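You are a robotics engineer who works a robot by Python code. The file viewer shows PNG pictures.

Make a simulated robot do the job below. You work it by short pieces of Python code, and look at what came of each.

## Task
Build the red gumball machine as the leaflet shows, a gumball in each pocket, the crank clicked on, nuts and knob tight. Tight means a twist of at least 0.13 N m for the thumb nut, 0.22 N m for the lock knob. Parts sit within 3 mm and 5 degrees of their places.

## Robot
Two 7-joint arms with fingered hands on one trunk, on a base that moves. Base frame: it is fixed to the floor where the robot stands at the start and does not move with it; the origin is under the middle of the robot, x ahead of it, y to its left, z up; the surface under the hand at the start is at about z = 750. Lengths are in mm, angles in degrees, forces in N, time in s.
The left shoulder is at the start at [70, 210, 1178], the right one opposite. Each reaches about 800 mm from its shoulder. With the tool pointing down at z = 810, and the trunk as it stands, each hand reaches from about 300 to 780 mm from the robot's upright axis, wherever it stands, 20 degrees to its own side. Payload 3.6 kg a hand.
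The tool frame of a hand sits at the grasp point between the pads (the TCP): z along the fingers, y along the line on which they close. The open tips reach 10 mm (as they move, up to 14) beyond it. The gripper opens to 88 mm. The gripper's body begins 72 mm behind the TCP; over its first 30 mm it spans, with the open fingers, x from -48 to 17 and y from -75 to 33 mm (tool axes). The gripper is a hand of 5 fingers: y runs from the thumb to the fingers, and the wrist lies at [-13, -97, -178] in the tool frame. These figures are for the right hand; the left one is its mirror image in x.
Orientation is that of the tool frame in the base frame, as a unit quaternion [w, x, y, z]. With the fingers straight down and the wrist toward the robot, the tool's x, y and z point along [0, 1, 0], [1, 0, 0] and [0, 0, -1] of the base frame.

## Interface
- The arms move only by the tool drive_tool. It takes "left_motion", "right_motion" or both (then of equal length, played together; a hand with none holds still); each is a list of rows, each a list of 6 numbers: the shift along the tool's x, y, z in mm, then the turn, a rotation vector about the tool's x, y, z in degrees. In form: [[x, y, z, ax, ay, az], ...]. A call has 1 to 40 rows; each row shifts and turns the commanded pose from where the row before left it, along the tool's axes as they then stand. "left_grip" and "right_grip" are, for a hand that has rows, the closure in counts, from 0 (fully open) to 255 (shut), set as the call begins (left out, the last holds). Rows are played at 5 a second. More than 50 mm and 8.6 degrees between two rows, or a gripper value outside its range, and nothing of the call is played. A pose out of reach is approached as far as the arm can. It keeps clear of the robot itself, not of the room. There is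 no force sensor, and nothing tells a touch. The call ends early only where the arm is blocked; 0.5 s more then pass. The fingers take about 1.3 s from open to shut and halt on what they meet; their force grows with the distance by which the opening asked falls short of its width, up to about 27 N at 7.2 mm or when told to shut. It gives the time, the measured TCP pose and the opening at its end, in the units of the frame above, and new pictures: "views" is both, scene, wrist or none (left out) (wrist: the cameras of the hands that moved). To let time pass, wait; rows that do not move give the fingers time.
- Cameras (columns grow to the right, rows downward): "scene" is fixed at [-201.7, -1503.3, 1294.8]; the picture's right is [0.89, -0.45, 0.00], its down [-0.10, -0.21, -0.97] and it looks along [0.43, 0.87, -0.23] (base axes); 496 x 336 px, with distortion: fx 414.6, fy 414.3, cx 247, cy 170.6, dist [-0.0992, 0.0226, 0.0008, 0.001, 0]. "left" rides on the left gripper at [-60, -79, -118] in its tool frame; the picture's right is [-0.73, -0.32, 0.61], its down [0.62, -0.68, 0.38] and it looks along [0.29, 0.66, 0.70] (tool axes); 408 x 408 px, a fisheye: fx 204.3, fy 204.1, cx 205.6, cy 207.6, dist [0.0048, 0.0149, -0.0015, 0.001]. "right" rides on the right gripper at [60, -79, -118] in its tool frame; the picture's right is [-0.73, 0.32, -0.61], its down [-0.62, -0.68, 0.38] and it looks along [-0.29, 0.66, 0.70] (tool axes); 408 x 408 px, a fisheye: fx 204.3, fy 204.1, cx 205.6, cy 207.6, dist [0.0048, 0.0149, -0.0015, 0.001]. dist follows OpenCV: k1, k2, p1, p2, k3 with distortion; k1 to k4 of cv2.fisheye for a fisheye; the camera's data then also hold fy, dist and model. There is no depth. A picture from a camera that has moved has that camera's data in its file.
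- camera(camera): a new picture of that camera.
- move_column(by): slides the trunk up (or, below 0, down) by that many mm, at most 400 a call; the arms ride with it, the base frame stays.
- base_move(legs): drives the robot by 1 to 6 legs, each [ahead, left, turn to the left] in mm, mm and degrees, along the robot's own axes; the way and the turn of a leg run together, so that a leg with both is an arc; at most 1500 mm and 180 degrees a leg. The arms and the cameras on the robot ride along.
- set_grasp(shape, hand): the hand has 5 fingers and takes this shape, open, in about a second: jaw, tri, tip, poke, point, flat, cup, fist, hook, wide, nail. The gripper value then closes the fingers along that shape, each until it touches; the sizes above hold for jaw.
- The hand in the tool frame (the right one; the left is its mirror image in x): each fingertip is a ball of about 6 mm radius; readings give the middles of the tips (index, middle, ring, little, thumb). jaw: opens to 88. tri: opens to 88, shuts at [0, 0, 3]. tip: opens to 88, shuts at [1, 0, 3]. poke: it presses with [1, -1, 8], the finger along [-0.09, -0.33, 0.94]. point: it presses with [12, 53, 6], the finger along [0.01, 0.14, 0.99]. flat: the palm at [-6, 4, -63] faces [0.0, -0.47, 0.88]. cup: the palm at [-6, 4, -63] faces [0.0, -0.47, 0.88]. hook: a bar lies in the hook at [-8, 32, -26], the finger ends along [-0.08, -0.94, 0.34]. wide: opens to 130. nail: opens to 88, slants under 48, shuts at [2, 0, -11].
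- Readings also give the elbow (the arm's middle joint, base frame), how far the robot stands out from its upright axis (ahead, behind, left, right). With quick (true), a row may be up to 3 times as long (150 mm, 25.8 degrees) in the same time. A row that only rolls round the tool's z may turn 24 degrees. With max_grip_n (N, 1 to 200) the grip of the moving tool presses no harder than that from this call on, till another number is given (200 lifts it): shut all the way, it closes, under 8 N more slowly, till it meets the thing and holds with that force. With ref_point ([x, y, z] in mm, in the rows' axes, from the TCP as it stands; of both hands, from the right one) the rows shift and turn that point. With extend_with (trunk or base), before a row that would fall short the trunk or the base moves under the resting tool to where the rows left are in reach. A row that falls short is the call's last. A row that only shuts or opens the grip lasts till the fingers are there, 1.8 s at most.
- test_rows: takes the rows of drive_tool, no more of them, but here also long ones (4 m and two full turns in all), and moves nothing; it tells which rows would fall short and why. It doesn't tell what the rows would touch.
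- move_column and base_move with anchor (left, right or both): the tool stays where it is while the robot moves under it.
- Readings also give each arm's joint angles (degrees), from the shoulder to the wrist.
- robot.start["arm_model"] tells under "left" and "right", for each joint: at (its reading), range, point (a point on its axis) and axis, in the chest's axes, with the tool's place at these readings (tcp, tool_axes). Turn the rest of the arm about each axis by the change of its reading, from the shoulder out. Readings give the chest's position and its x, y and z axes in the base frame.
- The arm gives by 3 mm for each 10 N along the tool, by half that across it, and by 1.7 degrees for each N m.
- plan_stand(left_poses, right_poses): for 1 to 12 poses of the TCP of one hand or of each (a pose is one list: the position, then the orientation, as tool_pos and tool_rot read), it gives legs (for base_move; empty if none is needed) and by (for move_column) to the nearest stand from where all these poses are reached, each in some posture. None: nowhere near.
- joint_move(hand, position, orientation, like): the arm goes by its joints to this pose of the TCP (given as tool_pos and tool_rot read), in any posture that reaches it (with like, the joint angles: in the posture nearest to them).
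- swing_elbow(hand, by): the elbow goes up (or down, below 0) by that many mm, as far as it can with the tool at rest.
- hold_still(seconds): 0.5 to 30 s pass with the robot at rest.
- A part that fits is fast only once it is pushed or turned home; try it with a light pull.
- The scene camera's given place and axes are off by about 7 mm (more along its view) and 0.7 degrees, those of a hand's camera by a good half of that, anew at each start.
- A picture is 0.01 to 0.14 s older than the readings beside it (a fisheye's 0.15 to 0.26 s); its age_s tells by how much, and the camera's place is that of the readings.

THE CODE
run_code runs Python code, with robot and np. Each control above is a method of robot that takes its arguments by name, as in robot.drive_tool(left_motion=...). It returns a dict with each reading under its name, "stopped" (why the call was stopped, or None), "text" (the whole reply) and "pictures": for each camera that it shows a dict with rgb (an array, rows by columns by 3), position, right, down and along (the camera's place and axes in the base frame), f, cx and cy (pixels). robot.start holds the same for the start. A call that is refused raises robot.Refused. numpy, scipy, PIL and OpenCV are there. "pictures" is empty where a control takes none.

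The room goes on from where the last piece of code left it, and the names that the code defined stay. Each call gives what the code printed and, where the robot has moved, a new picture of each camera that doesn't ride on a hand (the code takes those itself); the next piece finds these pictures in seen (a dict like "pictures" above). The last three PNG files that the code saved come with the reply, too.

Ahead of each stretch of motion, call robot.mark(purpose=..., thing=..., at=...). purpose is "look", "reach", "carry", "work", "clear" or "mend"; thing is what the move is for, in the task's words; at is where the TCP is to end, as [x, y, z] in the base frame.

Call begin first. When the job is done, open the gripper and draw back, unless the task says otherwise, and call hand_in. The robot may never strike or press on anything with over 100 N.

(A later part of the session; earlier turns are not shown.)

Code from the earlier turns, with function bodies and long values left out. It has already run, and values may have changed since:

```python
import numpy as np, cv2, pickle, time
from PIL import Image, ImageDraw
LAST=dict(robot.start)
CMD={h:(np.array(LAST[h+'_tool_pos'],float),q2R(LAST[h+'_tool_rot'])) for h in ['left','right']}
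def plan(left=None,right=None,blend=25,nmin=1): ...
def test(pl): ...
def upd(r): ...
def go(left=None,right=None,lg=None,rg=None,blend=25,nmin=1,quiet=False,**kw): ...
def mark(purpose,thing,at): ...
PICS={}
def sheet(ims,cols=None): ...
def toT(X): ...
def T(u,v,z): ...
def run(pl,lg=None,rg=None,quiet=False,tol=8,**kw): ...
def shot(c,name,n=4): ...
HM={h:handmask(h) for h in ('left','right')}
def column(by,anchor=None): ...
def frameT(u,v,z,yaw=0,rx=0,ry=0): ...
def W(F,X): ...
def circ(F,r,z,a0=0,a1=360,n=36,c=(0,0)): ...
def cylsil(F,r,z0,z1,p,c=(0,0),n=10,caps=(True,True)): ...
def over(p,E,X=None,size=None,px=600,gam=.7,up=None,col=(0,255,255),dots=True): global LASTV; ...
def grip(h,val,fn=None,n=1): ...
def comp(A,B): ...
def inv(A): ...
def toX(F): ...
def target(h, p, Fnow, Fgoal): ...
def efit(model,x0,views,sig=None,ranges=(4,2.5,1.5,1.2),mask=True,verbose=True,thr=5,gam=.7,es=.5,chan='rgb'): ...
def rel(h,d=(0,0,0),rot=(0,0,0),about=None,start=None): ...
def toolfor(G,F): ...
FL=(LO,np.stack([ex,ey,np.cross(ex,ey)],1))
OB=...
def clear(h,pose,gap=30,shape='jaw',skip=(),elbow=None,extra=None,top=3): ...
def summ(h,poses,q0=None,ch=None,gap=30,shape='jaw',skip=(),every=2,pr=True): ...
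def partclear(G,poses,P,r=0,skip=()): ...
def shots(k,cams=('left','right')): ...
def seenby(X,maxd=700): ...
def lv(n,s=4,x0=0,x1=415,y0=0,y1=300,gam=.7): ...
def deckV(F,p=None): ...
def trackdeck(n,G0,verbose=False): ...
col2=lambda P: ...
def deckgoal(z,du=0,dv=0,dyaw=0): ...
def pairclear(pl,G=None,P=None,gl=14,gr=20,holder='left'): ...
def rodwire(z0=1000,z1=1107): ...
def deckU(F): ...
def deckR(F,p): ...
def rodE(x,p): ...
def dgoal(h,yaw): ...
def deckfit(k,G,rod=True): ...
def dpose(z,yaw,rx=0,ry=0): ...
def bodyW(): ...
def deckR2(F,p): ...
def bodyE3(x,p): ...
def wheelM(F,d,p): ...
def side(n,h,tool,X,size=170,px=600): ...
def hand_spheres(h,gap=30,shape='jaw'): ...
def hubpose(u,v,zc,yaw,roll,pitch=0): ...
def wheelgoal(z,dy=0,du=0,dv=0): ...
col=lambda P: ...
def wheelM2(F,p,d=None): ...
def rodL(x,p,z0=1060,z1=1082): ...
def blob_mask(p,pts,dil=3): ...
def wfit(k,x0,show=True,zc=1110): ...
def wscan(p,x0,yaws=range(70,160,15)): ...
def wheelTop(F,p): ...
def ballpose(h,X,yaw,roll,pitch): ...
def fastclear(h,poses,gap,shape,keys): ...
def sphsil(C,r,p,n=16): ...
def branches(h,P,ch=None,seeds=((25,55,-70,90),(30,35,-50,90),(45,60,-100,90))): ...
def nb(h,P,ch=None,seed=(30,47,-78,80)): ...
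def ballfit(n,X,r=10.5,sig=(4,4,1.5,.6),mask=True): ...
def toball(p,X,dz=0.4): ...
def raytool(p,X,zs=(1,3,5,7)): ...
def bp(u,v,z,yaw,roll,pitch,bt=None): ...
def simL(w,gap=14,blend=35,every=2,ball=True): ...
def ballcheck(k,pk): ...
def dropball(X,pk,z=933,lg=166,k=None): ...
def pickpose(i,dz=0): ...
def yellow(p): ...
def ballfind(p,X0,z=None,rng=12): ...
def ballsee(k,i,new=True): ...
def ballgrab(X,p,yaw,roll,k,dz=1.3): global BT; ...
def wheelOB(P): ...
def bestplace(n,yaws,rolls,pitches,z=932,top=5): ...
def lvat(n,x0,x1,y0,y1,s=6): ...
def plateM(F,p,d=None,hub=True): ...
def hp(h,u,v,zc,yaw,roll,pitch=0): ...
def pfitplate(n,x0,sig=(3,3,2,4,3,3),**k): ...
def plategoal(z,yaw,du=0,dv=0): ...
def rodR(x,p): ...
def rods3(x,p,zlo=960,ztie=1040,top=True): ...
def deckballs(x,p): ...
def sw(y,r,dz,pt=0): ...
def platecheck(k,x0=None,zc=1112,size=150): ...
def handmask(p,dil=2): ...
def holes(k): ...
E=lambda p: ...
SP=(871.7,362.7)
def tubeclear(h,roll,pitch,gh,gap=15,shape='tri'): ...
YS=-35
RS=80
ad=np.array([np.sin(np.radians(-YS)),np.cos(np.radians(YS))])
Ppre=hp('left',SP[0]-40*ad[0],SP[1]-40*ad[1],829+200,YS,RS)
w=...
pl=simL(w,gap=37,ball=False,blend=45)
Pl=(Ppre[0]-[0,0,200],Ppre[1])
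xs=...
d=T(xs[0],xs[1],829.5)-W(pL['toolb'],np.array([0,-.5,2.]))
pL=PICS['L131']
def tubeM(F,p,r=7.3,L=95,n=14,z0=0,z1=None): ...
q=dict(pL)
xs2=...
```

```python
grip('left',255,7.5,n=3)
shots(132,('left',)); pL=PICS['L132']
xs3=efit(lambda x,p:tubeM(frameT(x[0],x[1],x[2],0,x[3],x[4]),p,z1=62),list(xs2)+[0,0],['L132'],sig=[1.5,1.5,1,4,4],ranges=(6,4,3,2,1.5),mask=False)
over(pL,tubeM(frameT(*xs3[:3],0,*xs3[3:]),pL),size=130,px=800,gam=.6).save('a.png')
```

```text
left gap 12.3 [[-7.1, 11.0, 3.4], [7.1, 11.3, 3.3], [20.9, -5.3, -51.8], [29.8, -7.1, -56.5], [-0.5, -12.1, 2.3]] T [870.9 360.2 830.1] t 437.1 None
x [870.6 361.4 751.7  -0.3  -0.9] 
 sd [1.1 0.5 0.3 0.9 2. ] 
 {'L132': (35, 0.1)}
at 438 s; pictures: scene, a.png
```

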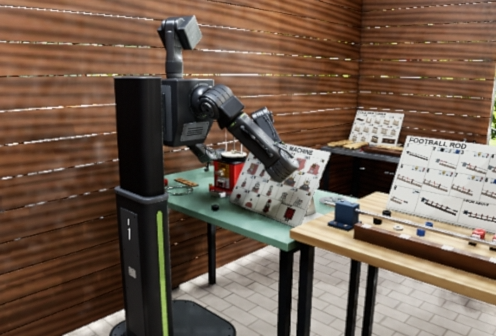

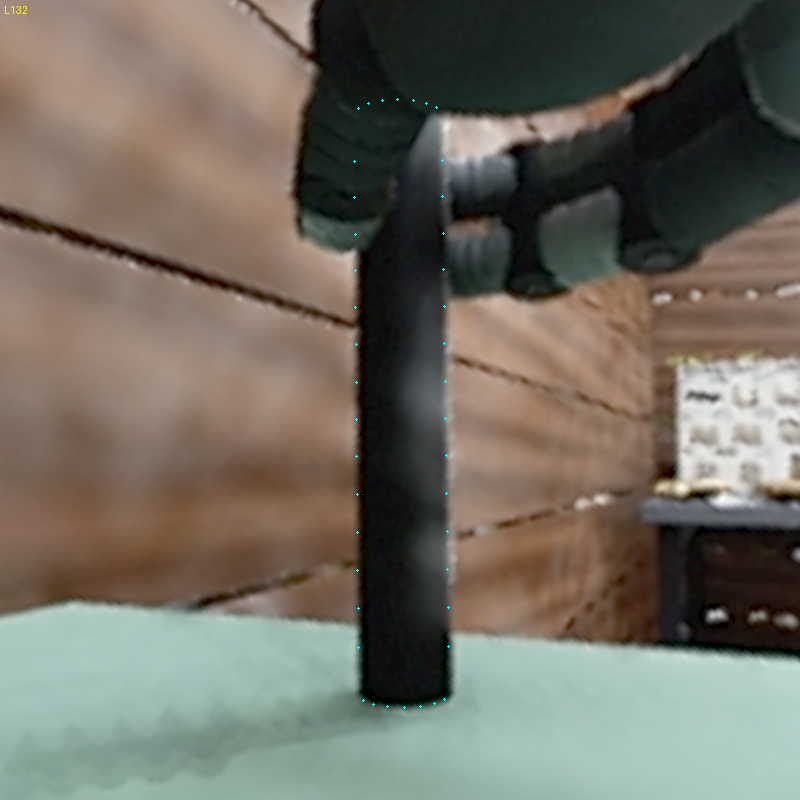

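```python
OB.pop('spacer',None)
GS=comp(inv(pL['toolb']),frameT(*xs3[:3],0,*xs3[3:]))
mark('carry','spacer',toolfor(GS,frameT(622.3,-9.7,946,-68))[0])
column(197,'right')
shots(133,('left',)); pL=PICS['L133']
x0=toX(comp(pL['toolb'],GS)); print(x0)
xs4=efit(lambda x,p:tubeM(frameT(x[0],x[1],x[2],0,x[3],x[4]),p,z1=62),list(x0[:3])+list(x0[4:]),['L133'],sig=[2,2,1,3,3],ranges=(6,4,3,2,1.5),mask=False)
over(pL,tubeM(frameT(*xs4[:3],0,*xs4[3:]),pL),size=130,px=600,gam=.6).save('a.png')
PTB=np.array([[0,0,z] for z in (0,30,60,95)])
w=[toolfor(GS,frameT(800,270,1075,-18))+(32,),toolfor(GS,frameT(690,100,1140,-50))+(34,),toolfor(GS,frameT(622.3,-9.7,1138,-70))+(28,),toolfor(GS,frameT(622.3,-9.7,1119,-70))+(10,)]
pl=simL(w,gap=14,ball=False,blend=45); print(partclear(GS,pl['left'],PTB,r=7.3)); print(test(pl)[:30])
```

```text
left T [ 871.3  359.5 1026.1] errT [0. 0. 0.] rerr [0. 0. 0.] gap 12.2 
   q [65.4, 38.2, -117.9, 50.1, -33.6, -44.9, 67.5] elbowT [ 477.2  287.  1276.7]
right T [ 674.8 -114.4 1057.6] errT [0. 0. 0.] rerr [0. 0. 0.] gap 28.1 
   q [10.3, 31.9, -42.8, 108.6, 12.5, -13.6, 14.0] elbowT [ 322.7 -448.2 1129.5]
t 441.4 chestT [ 184.4  -93.5 1394.7] stopped None
[870.9 361.1 948.    0.   -0.3  -0.9]
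x [871.1 362.6 948.3   0.7  -0.8] 
 sd [1.2 0.5 0.3 0.9 1.9] 
 {'L133': (35, 0.11)}
19 rows
left
[[  67.6   41.5 -118.3   57.3  -34.   -46.1   65.3    0.   474.4  299.7 1288.2]
 [  75.6   52.1 -120.1   79.7  -34.7  -48.6   56.7    0.   449.6  342.2 1329.2]
 [  82.9   60.3 -121.5   96.   -34.6  -47.2   49.     0.   421.8  369.7 1358.6]
 [  87.7   66.4 -122.6  109.1  -36.6  -44.1   43.6    0.   395.9  386.7 1373.5]
 [  90.2   70.3 -123.4  119.5  -39.6  -40.    40.1    0.   377.7  396.1 1379.6]
 [  92.7   72.6 -124.   128.1  -40.9  -35.2   36.5    0.   367.   400.8 1384.3]
 [  93.6   72.1 -124.3  134.   -42.4  -31.7   34.6    0.   369.4  399.9 1386. ]
 [  92.1   69.  -124.3  137.2  -45.7  -30.    34.6    0.   384.5  393.1 1383.6]
 [  90.    64.5 -124.1  138.7  -48.8  -29.1   34.9    0.   405.1  382.1 1378.7]
 [  86.8   63.7 -123.7  137.1  -52.7  -29.9   36.7    0.1  408.1  379.7 1370.1]]
[((76, 18), 'rod'), ((123, 18), 'ties'), ((167, 0), 'wall'), ((197, 18), 'leaf'), ((213, 0), 'deck')]
hands (108, 999)
[((4, 18), 'rod'), ((65, 18), 'ties'), ((150, 18), 'leaf'), ((166, 18), 'wheel')]
19 rows: every row is in reach
left fingertips at the last pose, as now bent (base frame): [[592.0, 185.0, 1188.0], [595.0, 185.0, 1201.0], [539.0, 195.0, 1226.0], [537.0, 195.0, 1236.0], [590.0, 208.0, 1195.0]]
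every row is in reach
left fin
at 442 s; pictures: scene, a.png
```

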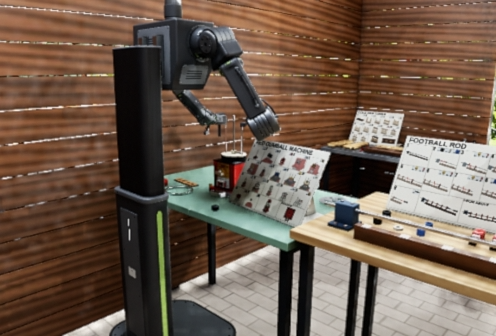

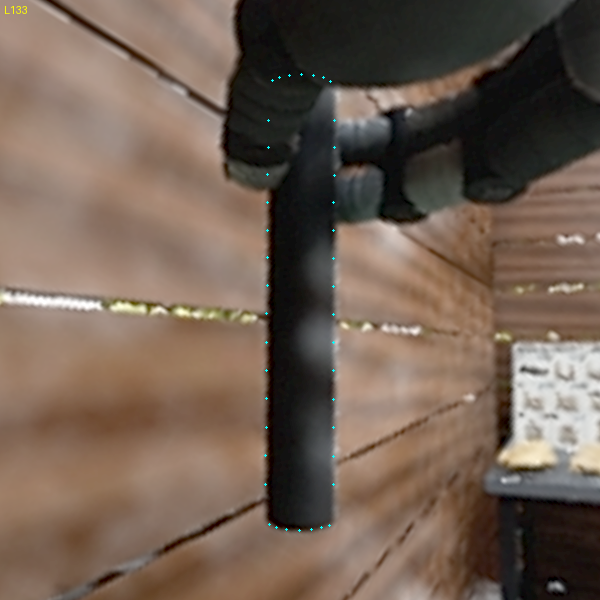

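```python
run(pl); shots(134)
def rodseg(x,p,z0=1050,z1=1082,thr=True):
    Fr=frameT(x[0],x[1],0); E=cylsil(Fr,4,z0,z1,p,n=14,caps=(False,False))
    return E+(cylsil(Fr,3.8,1087,1103,p,n=8,caps=(False,False)) if thr else [])
def tubecheck(k,x0,z0=0,rod=True,zc=1125,size=130):
    pL=PICS['L%s'%k]; pR=PICS['R%s'%k]
    x=efit(lambda x,p:tubeM(frameT(x[0],x[1],x[2],0,x[3],x[4]),p,z0=z0,z1=62),x0,[pL,pR],sig=[4,4,2,4,4],ranges=(6,4,3,2,1.5),mask=False)
    xr=efit(rodseg,[622.3,-9.7],[pL,pR],sig=[3,3],ranges=(3,2,1.5),mask=False) if rod else None
    F=frameT(*x[:3],0,*x[3:])
    sheet([over(p,tubeM(F,p)+(rodseg(xr,p) if rod else []),X=T(622,-9.6,zc),size=size,px=900,gam=.7) for p in (pL,pR)]).save('a.png')
    return x,xr
x0=toX(comp(PICS['L134']['toolb'],GS))
xt,xr=tubecheck(134,list(x0[:3])+list(x0[4:]))
```

```text
left T [ 620.   -12.5 1194.4] errT [-1.5 -0.8 -2.7] rerr [ 0.2 -0.1 -0. ] gap 12.1 
   q [86.0, 63.4, -123.3, 137.4, -51.9, -30.4, 35.1] elbowT [ 410.3  379.2 1367.5]
t 446.2 chestT [ 183.9  -94.6 1395.6] stopped None
x [ 625.    -8.  1114.7    2.7   -1.7] 
 sd [0.2 0.2 0.2 0.4 0.3] 
 {'L134': (35, 0.49), 'R134': (40, 0.22)}
x [621.   -8.9] 
 sd [0.1 0.1] 
 {'L134': (44, 0.22), 'R134': (44, 0.15)}
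at 447 s; pictures: scene, a.png
```

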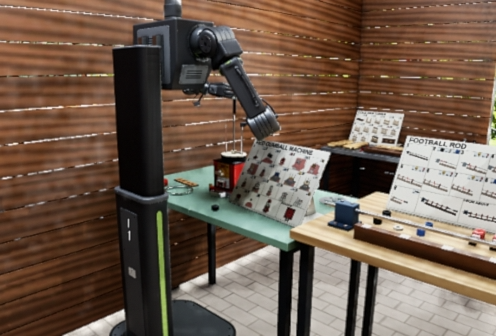

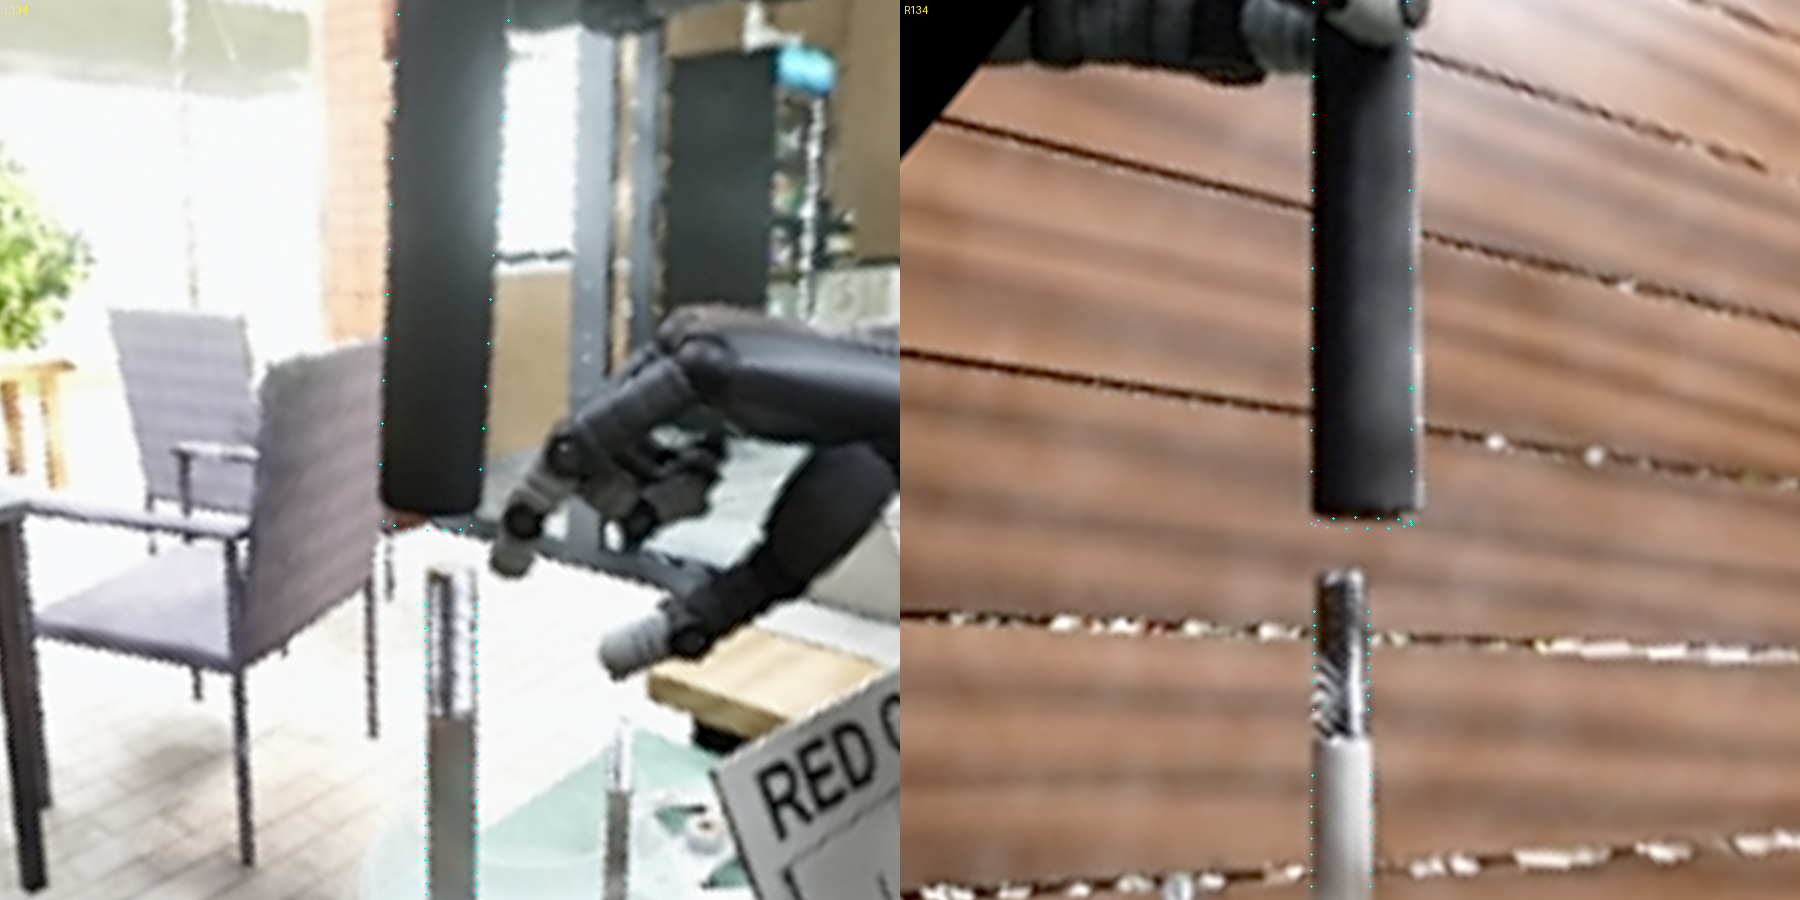

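```python
pL=PICS['L134']
P=target('left',pL,frameT(625,-8.7,1115.5,0,2.1,-1.5),frameT(621,-8.9,1109.8,0,0,0))
go(left=[P+(3,)],nmin=3); shots(135)
xt,xr=tubecheck(135,[621,-8.9,1109.5,0,0])
```

```text
left T [ 620.    -8.6 1189.9] errT [ 0.4  0.3 -1.6] rerr [ 0.3 -0.2 -0.1] gap 12.8 
   q [83.2, 64.6, -121.8, 136.6, -56.2, -29.2, 39.8] elbowT [ 403.1  383.9 1361.4]
t 448.7 chestT [ 183.8  -94.7 1395.6] stopped None
x [ 617.7   -6.  1110.7    0.9    2.4] 
 sd [0.2 0.2 0.1 0.4 0.3] 
 {'L135': (35, 0.33), 'R135': (42, 0.26)}
x [621.5  -8.6] 
 sd [0.1 0.1] 
 {'L135': (44, 0.28), 'R135': (44, 0.2)}
at 449 s; pictures: scene, a.png
```

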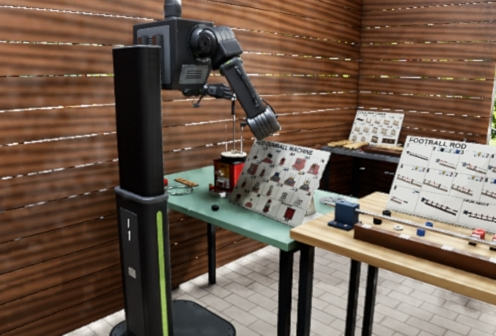

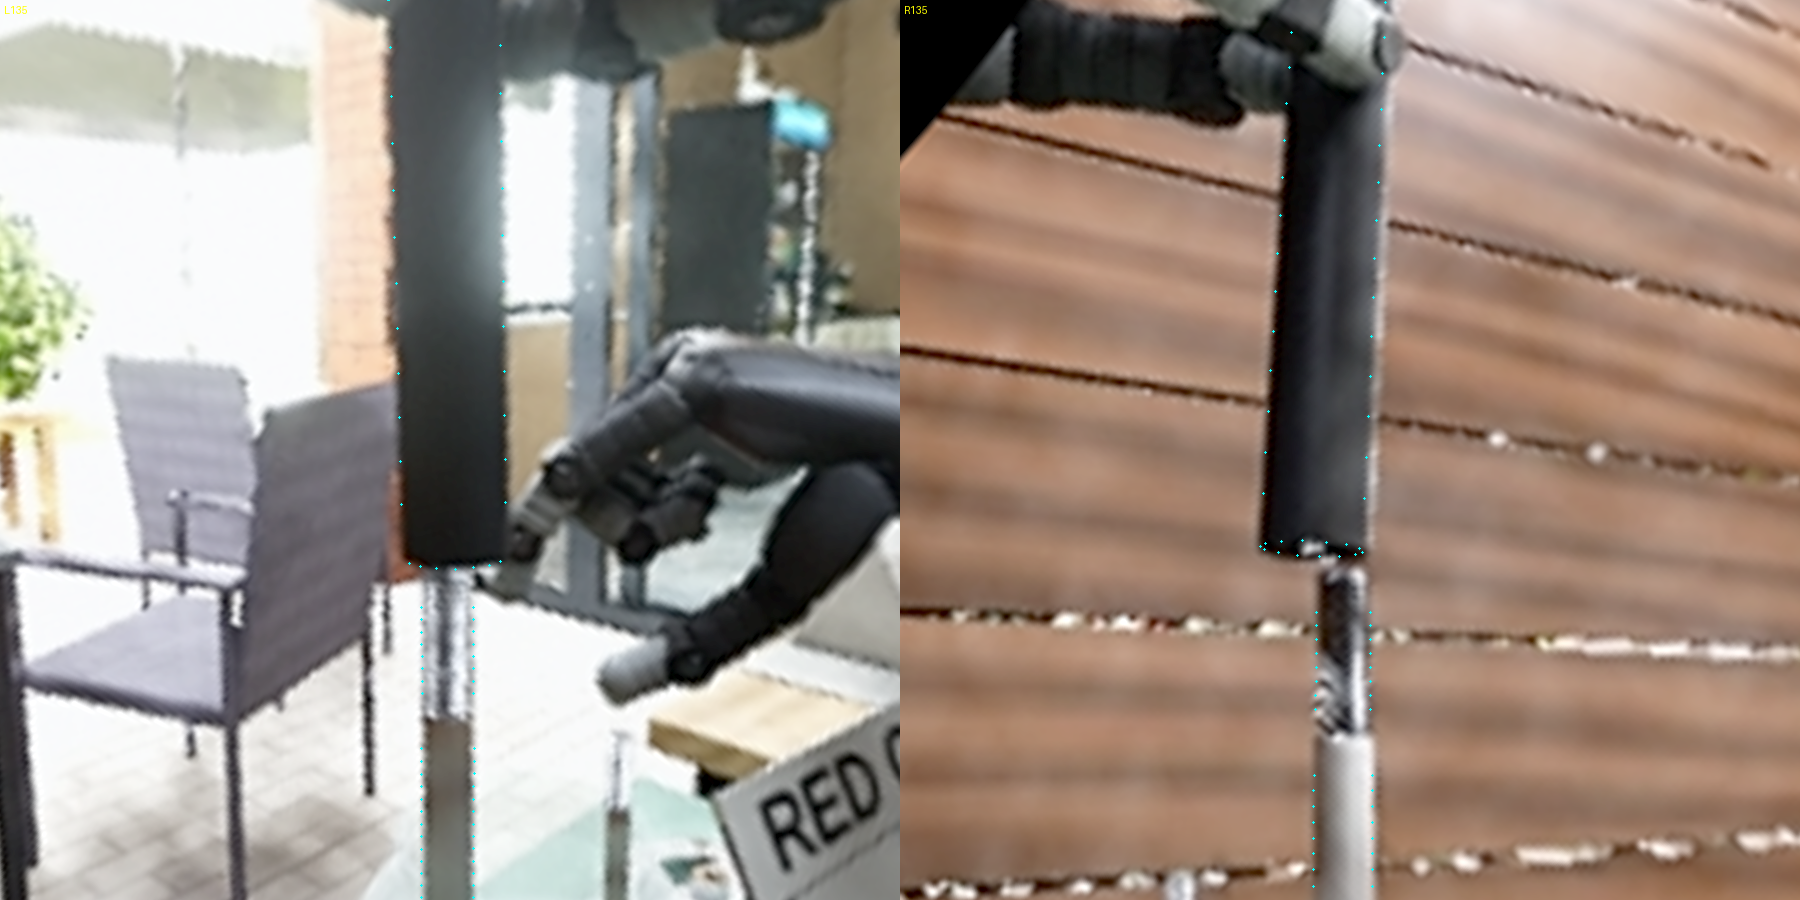

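```python
for k in ('136a','136b'):
    upd(robot.hold_still(seconds=.6)); shot('left','L'+k); shot('right','R'+k); xt,xr=tubecheck(k,xt); print(LAST['left_fingertips'])
```

```text
x [ 618.9   -6.6 1110.8    0.6    1.8] 
 sd [0.2 0.2 0.1 0.4 0.3] 
 {'L136a': (34, 0.38), 'R136a': (41, 0.26)}
x [621.5  -8.6] 
 sd [0.1 0.1] 
 {'L136a': (44, 0.27), 'R136a': (44, 0.17)}
[[-7.1, 10.1, 3.4], [8.0, 11.2, 2.5], [21.9, -2.9, -54.4], [31.0, -4.7, -58.7], [0.1, -12.7, 2.7]]
x [ 618.9   -6.7 1110.8    0.5    1.8] 
 sd [0.2 0.2 0.1 0.4 0.3] 
 {'L136b': (34, 0.42), 'R136b': (41, 0.24)}
x [621.5  -8.6] 
 sd [0.1 0.1] 
 {'L136b': (44, 0.28), 'R136b': (44, 0.16)}
[[-7.1, 10.1, 3.4], [8.0, 11.2, 2.5], [21.9, -2.9, -54.4], [31.0, -4.7, -58.7], [0.1, -12.7, 2.7]]
at 450 s; pictures: scene, a.png
```

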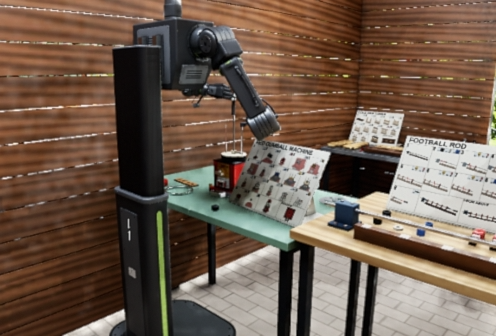

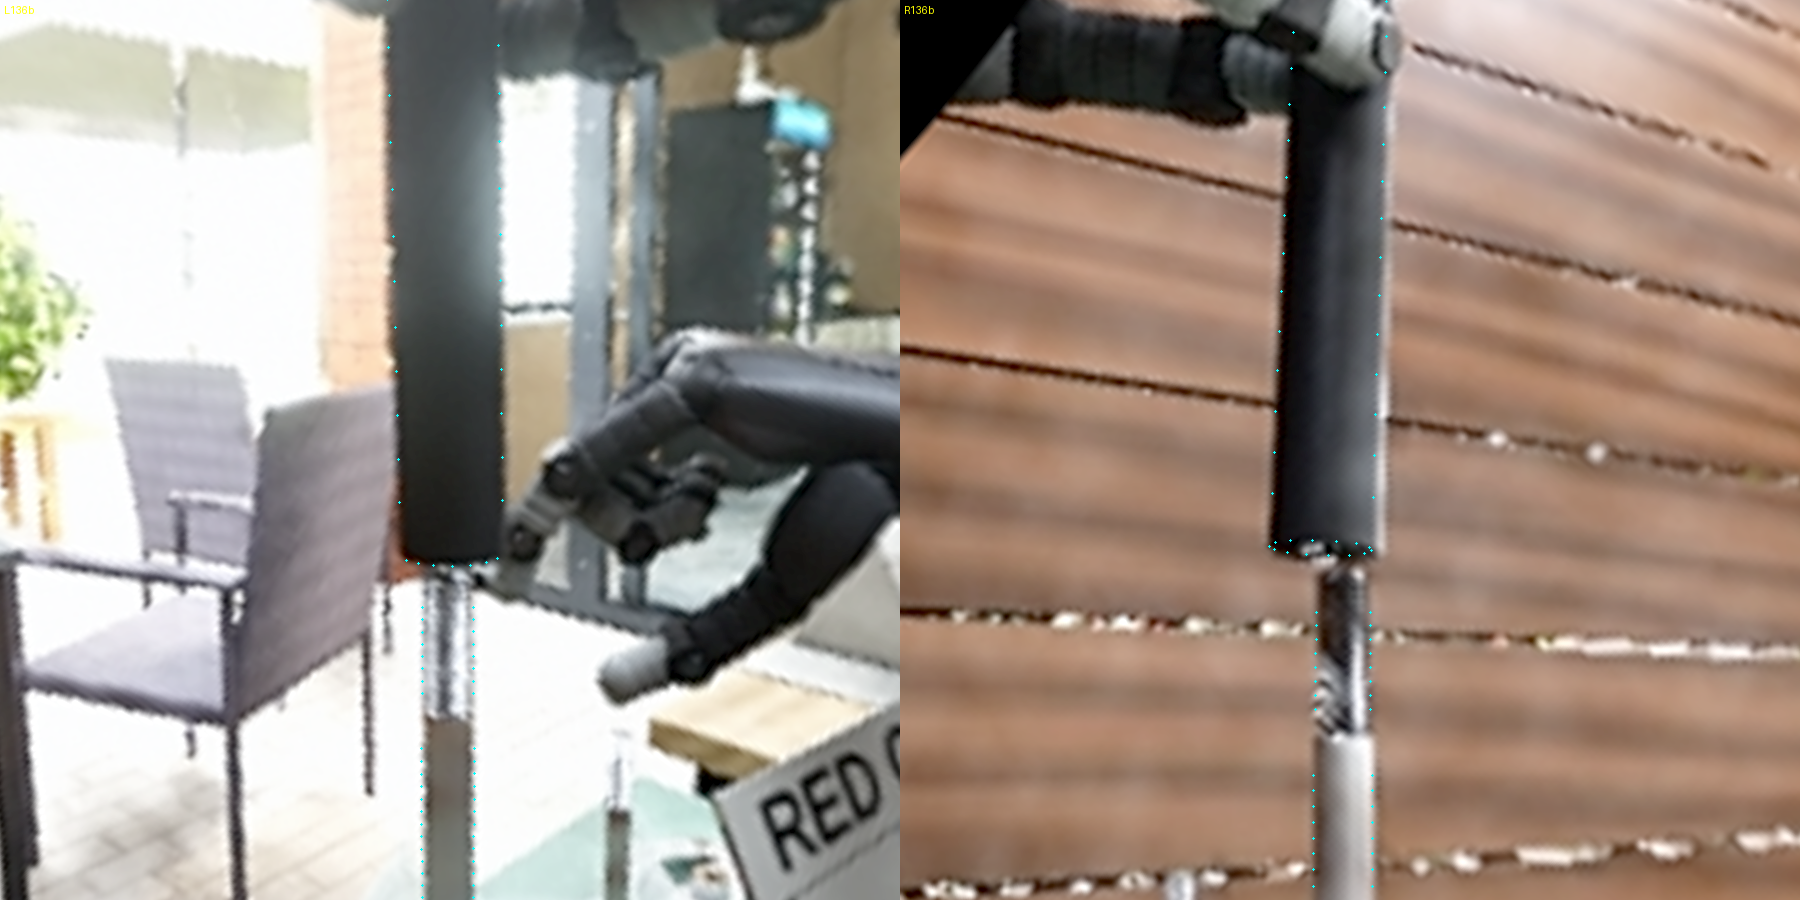

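```python
go(left=[rel('left',(2.2,-1.7,-1.3))+(1,)],nmin=3); shots(137)
xt,xr=tubecheck(137,xt+[2.2,-1.7,-1.3,0,0],zc=1110,size=80)
```

```text
left T [ 621.5  -11.3 1187.3] errT [-0.3 -0.7 -2.9] rerr [ 0.3 -0.2 -0.1] gap 11.9 
   q [82.9, 63.8, -121.5, 136.0, -56.0, -29.6, 39.8] elbowT [ 404.1  381.9 1361.8]
t 451.6 chestT [ 183.9  -94.8 1395.6] stopped None
x [ 620.9  -11.2 1108.5   -0.9    1.7] 
 sd [0.2 0.2 0.1 0.4 0.3] 
 {'L137': (35, 0.5), 'R137': (42, 0.2)}
x [621.2  -9. ] 
 sd [0.1 0.1] 
 {'L137': (44, 0.28), 'R137': (44, 0.16)}
at 452 s; pictures: scene, a.png
```

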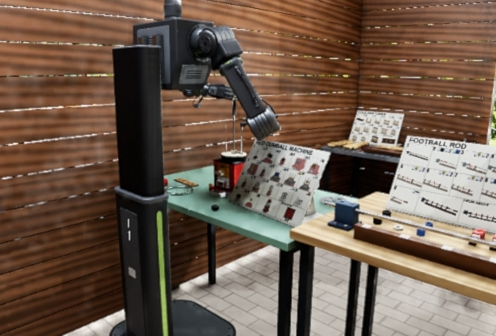

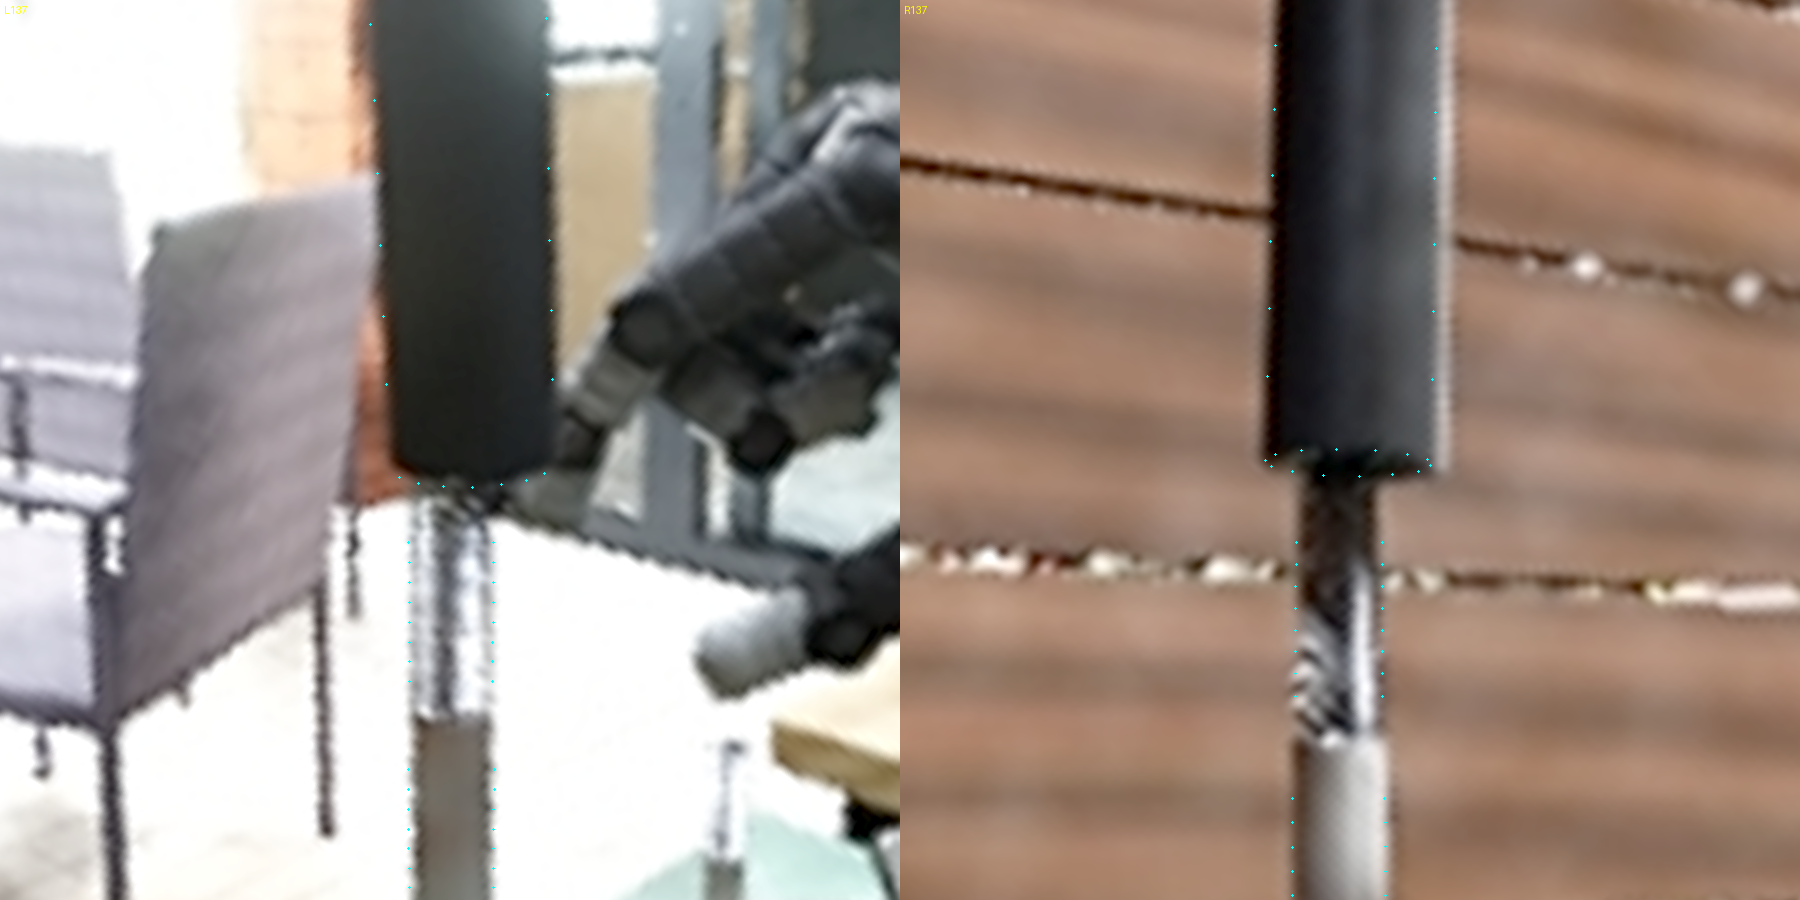

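```python
go(left=[rel('left',(0,2.0,0))+(.7,)],nmin=3); shots(138)
xt,xr=tubecheck(138,xt+[0,2,0,0,0],zc=1110,size=80)
```

```text
left T [ 620.6   -9.2 1188.4] errT [-1.2 -0.6 -1.8] rerr [ 0.3 -0.2 -0.1] gap 11.9 
   q [83.0, 64.3, -121.4, 136.0, -56.3, -29.1, 40.2] elbowT [ 403.8  380.9 1359.5]
t 453.3 chestT [ 183.8  -94.7 1395.6] stopped None
x [ 620.1  -10.9 1108.8   -0.7    2.1] 
 sd [0.2 0.2 0.1 0.4 0.3] 
 {'L138': (30, 0.4), 'R138': (41, 0.18)}
x [620.4 -10.6] 
 sd [0.1 0.1] 
 {'L138': (44, 0.26), 'R138': (44, 0.12)}
at 454 s; pictures: scene, a.png
```

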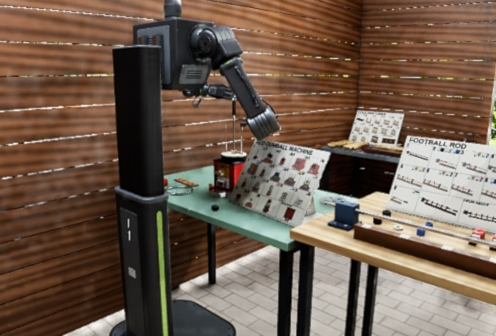

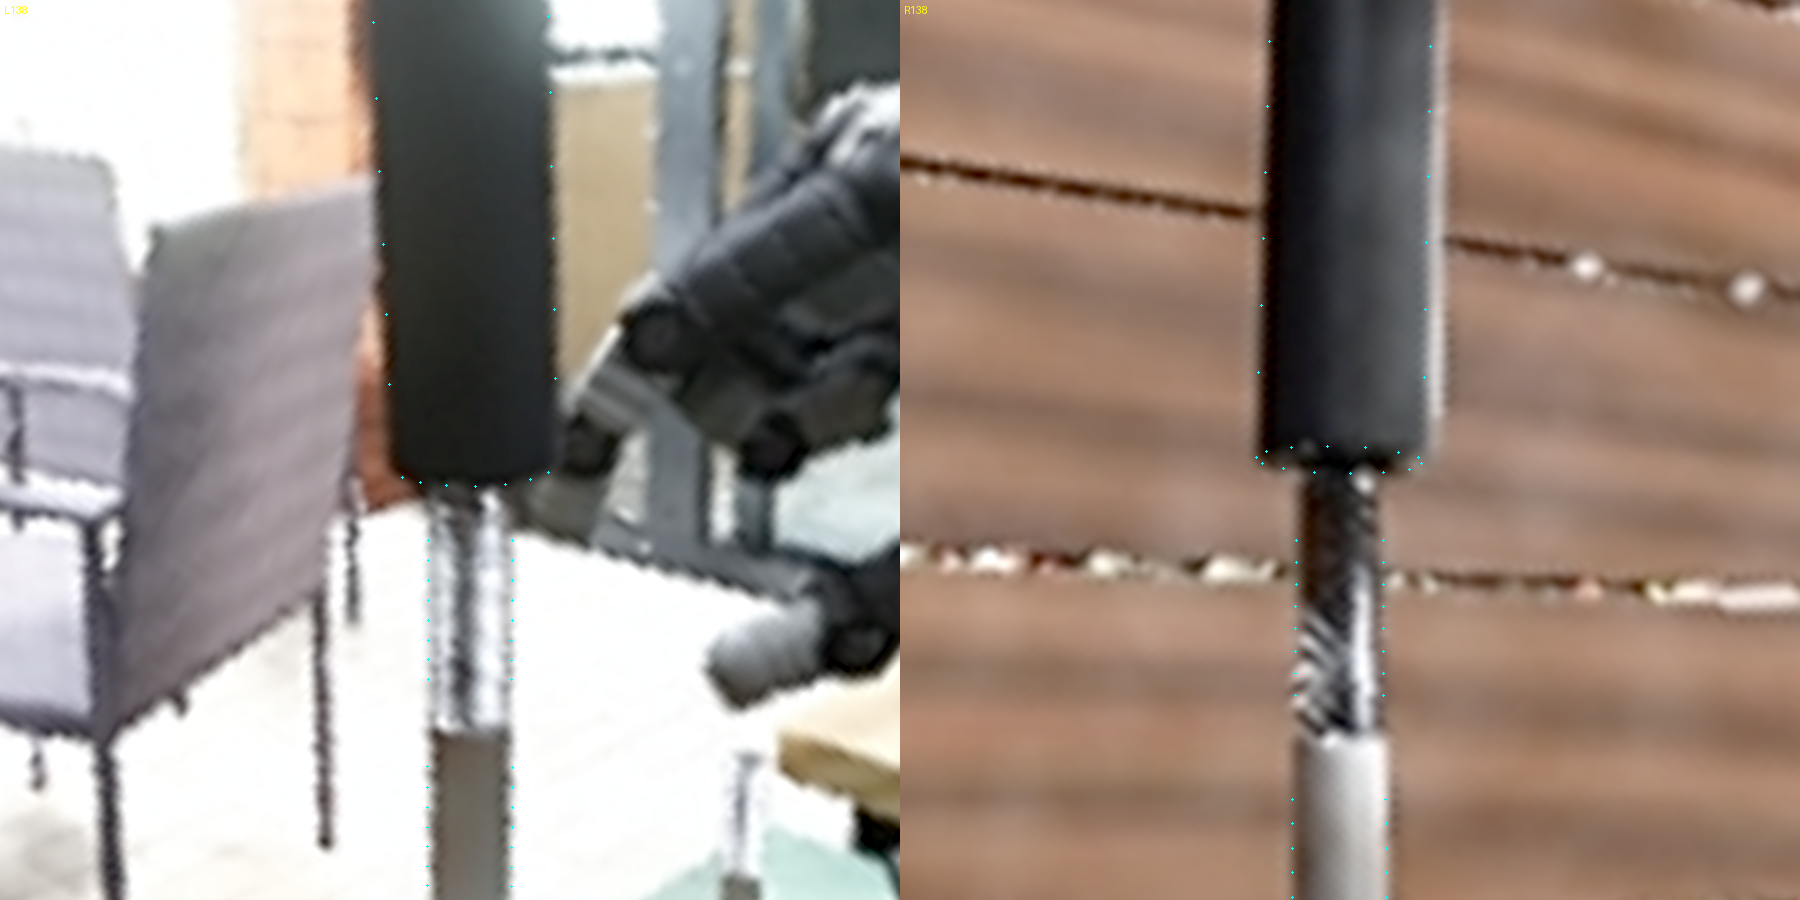

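```python
go(left=[rel('left',(0,.3,-10))+(2.5,)]); shots(139)
xt,xr=tubecheck(139,xt+[0,0,-10,0,0],zc=1125,size=130); print(LAST['left_fingertips'])
```

```text
left T [ 619.9   -9.7 1179.3] errT [-1.9 -1.4 -0.9] rerr [ 0.3 -0.2 -0.1] gap 11.9 
   q [80.6, 63.8, -120.9, 134.8, -59.2, -29.5, 41.5] elbowT [ 405.6  380.3 1356.7]
t 455.3 chestT [ 183.8  -94.7 1395.6] stopped None
x [ 620.9   -7.8 1098.1    0.5    1.4] 
 sd [0.2 0.2 0.1 0.4 0.3] 
 {'L139': (31, 0.43), 'R139': (42, 0.24)}
x [621.2  -9.3] 
 sd [0.1 0.1] 
 {'L139': (40, 0.35), 'R139': (43, 0.14)}
[[-7.1, 10.1, 3.4], [8.0, 11.2, 2.5], [21.9, -2.9, -54.4], [31.0, -4.7, -58.7], [-0.4, -11.9, 1.6]]
at 456 s; pictures: scene, a.png
```

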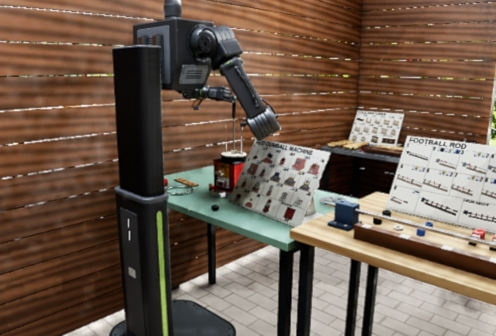

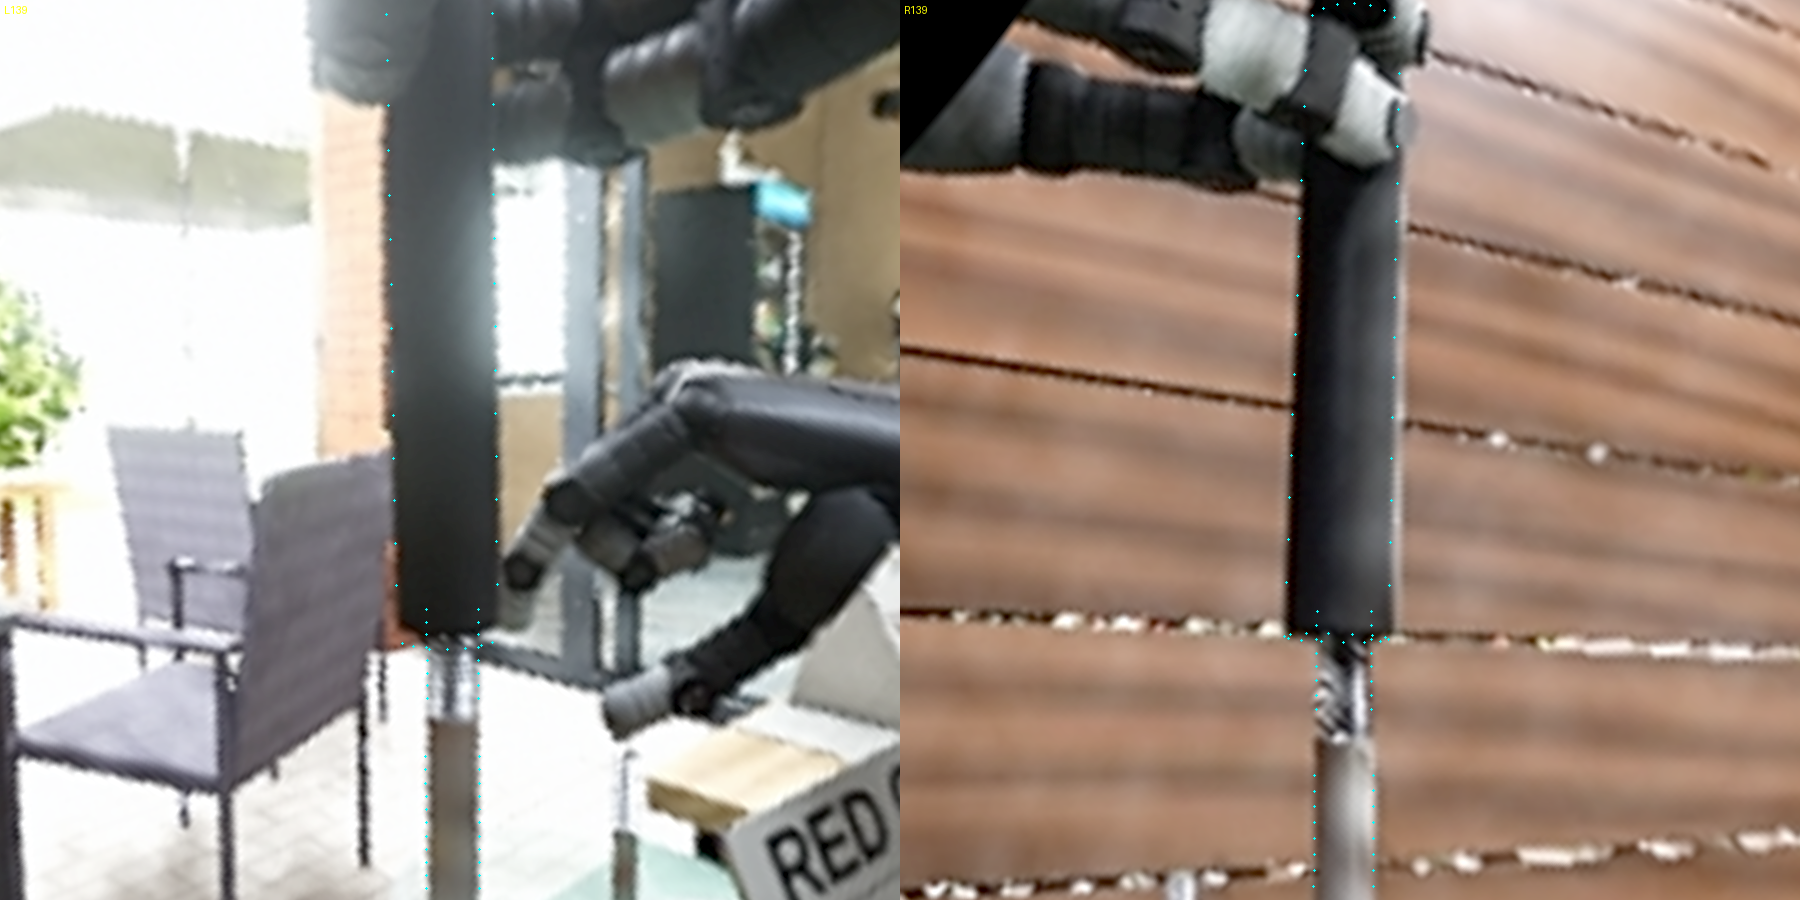

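```python
pL=PICS['L139']; Fn=frameT(621.2,-8.0,1098.5,0,.5,1.4)
P1=target('left',pL,Fn,frameT(621.2,-9.2,1075,0,0,0)); P2=target('left',pL,Fn,frameT(621.0,-9.2,975,0,0,0)); P3=target('left',pL,Fn,frameT(621.0,-9.2,950,0,0,0))
pl=plan(left=[P1+(6,),P2+(14,),P3+(7,)]); summ('left',pl['left'],gap=14,shape='tri',every=4,skip=('rod',))
run(pl); shots(140)
xt,xr=tubecheck(140,[621,-9.2,950,0,0],zc=990,size=170,rod=False); print(LAST['left_fingertips'])
```

```text
left
[[  79.6   64.3 -120.2  133.8  -61.7  -28.8   44.1    0.3  401.7  379.5 1353.6]
 [  74.    62.1 -120.   129.8  -70.7  -31.9   48.7    0.   406.4  373.5 1336.5]
 [  67.    57.1 -121.   121.   -81.1  -36.5   55.8    0.   417.7  358.3 1309.1]
 [  62.    52.3 -122.1  112.4  -87.7  -40.8   61.3    0.1  426.7  341.8 1285.2]
 [  60.3   50.4 -122.5  108.9  -89.7  -42.5   63.2    0.   429.6  334.9 1276.1]]
[((16, 11), 'ties'), ((72, 15), 'wheel'), ((86, 15), 'deck'), ((91, 15), 'body'), ((95, 14), 'leaf')]
left T [ 619.5  -10.1 1029.6] errT [-0.1 -1.3 -2.1] rerr [ 0.4 -0.  -0.1] gap 11.9 
   q [61.7, 49.7, -124.4, 109.6, -87.8, -43.4, 61.6] elbowT [ 431.9  333.1 1273. ]
t 459.4 chestT [ 184.4  -94.1 1393.4] stopped None
x [621.8  -9.7 950.1  -1.   -0.4] 
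 sd [0.2 0.3 0.2 0.4 0.4] 
 {'L140': (30, 0.27), 'R140': (34, 0.4)}
[[-7.3, 11.2, 3.2], [8.0, 11.2, 2.5], [21.9, -2.9, -54.4], [31.0, -4.7, -58.7], [-0.4, -11.9, 1.6]]
at 460 s; pictures: scene, a.png
```

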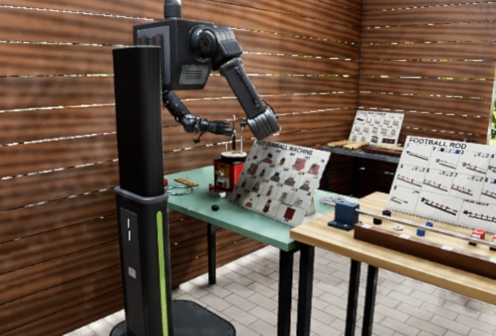

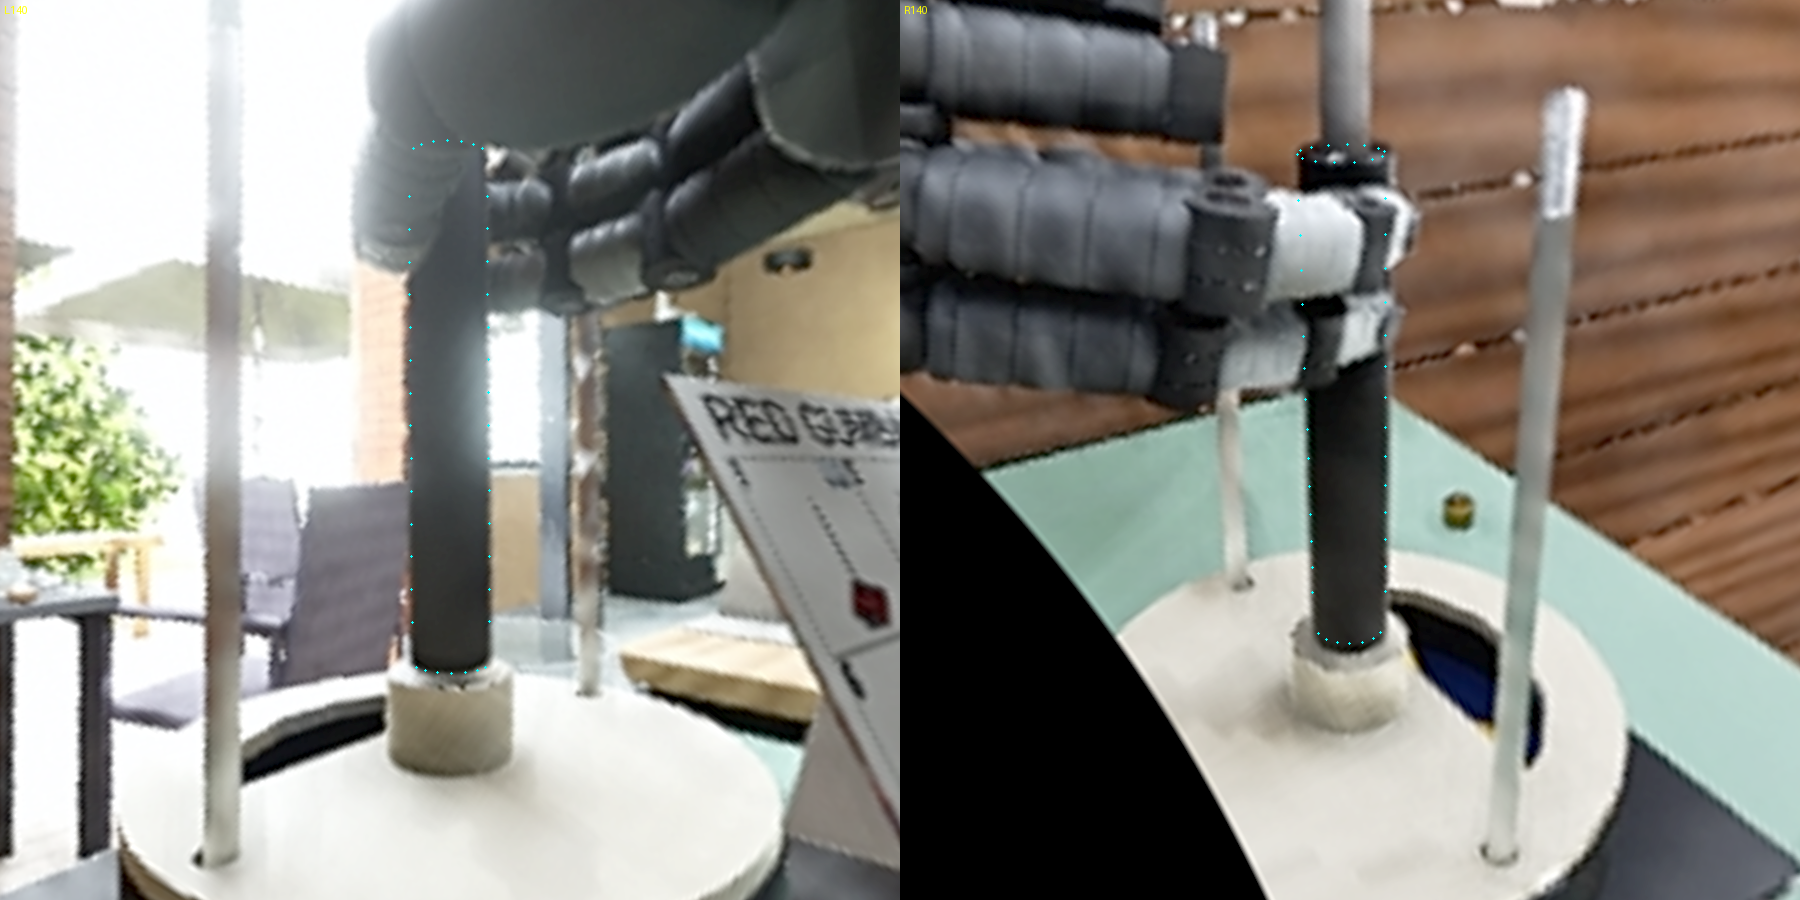

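```python
go(left=[rel('left',(0,0,-2))+(2,)],quiet=True)
mark('clear','spacer',CMD['left'][0]+T(-60,20,0))
grip('left',165,n=2)
shots(141)
xt,xr=tubecheck(141,[621,-9.2,948,0,0],zc=990,size=170,rod=False)
ns=seenby(T(440,165,760),330)
n1=seenby(W(FL,[125,190,0]),300)
sheet([lv(n,s=7,x0=0,x1=260,y0=155,y1=295) for n in n1[:1]]+[lv('R67',s=7,x0=0,x1=260,y0=155,y1=295)],1).save('b.png')
```

```text
left gap 30.0 [[-7.0, 20.6, 3.4], [7.2, 21.3, 3.8], [21.3, -4.8, -46.9], [29.6, -7.1, -52.2], [0.3, -21.2, 3.5]] T [ 618.9   -9.3 1026.8] t 462.3 None
x [621.   -9.2 948.   -0.5   0.6] 
 sd [0.2 0.3 0.2 0.4 0.4] 
 {'L141': (34, 0.48), 'R141': (35, 0.44)}
[(139, 'L96'), (271, 'R85'), (278, 'L22'), (281, 'R56'), (281, 'R61'), (285, 'R55'), (286, 'R47'), (290, 'R84'), (298, 'R87'), (314, 'L68'), (326, 'L69'), (328, 'L76_0'), (330, 'R81')]
[(185, 'lf0'), (188, 'R31'), (217, 'R67'), (296, 'L108'), (296, 'R1')]
at 463 s; pictures: scene, a.png, b.png
```

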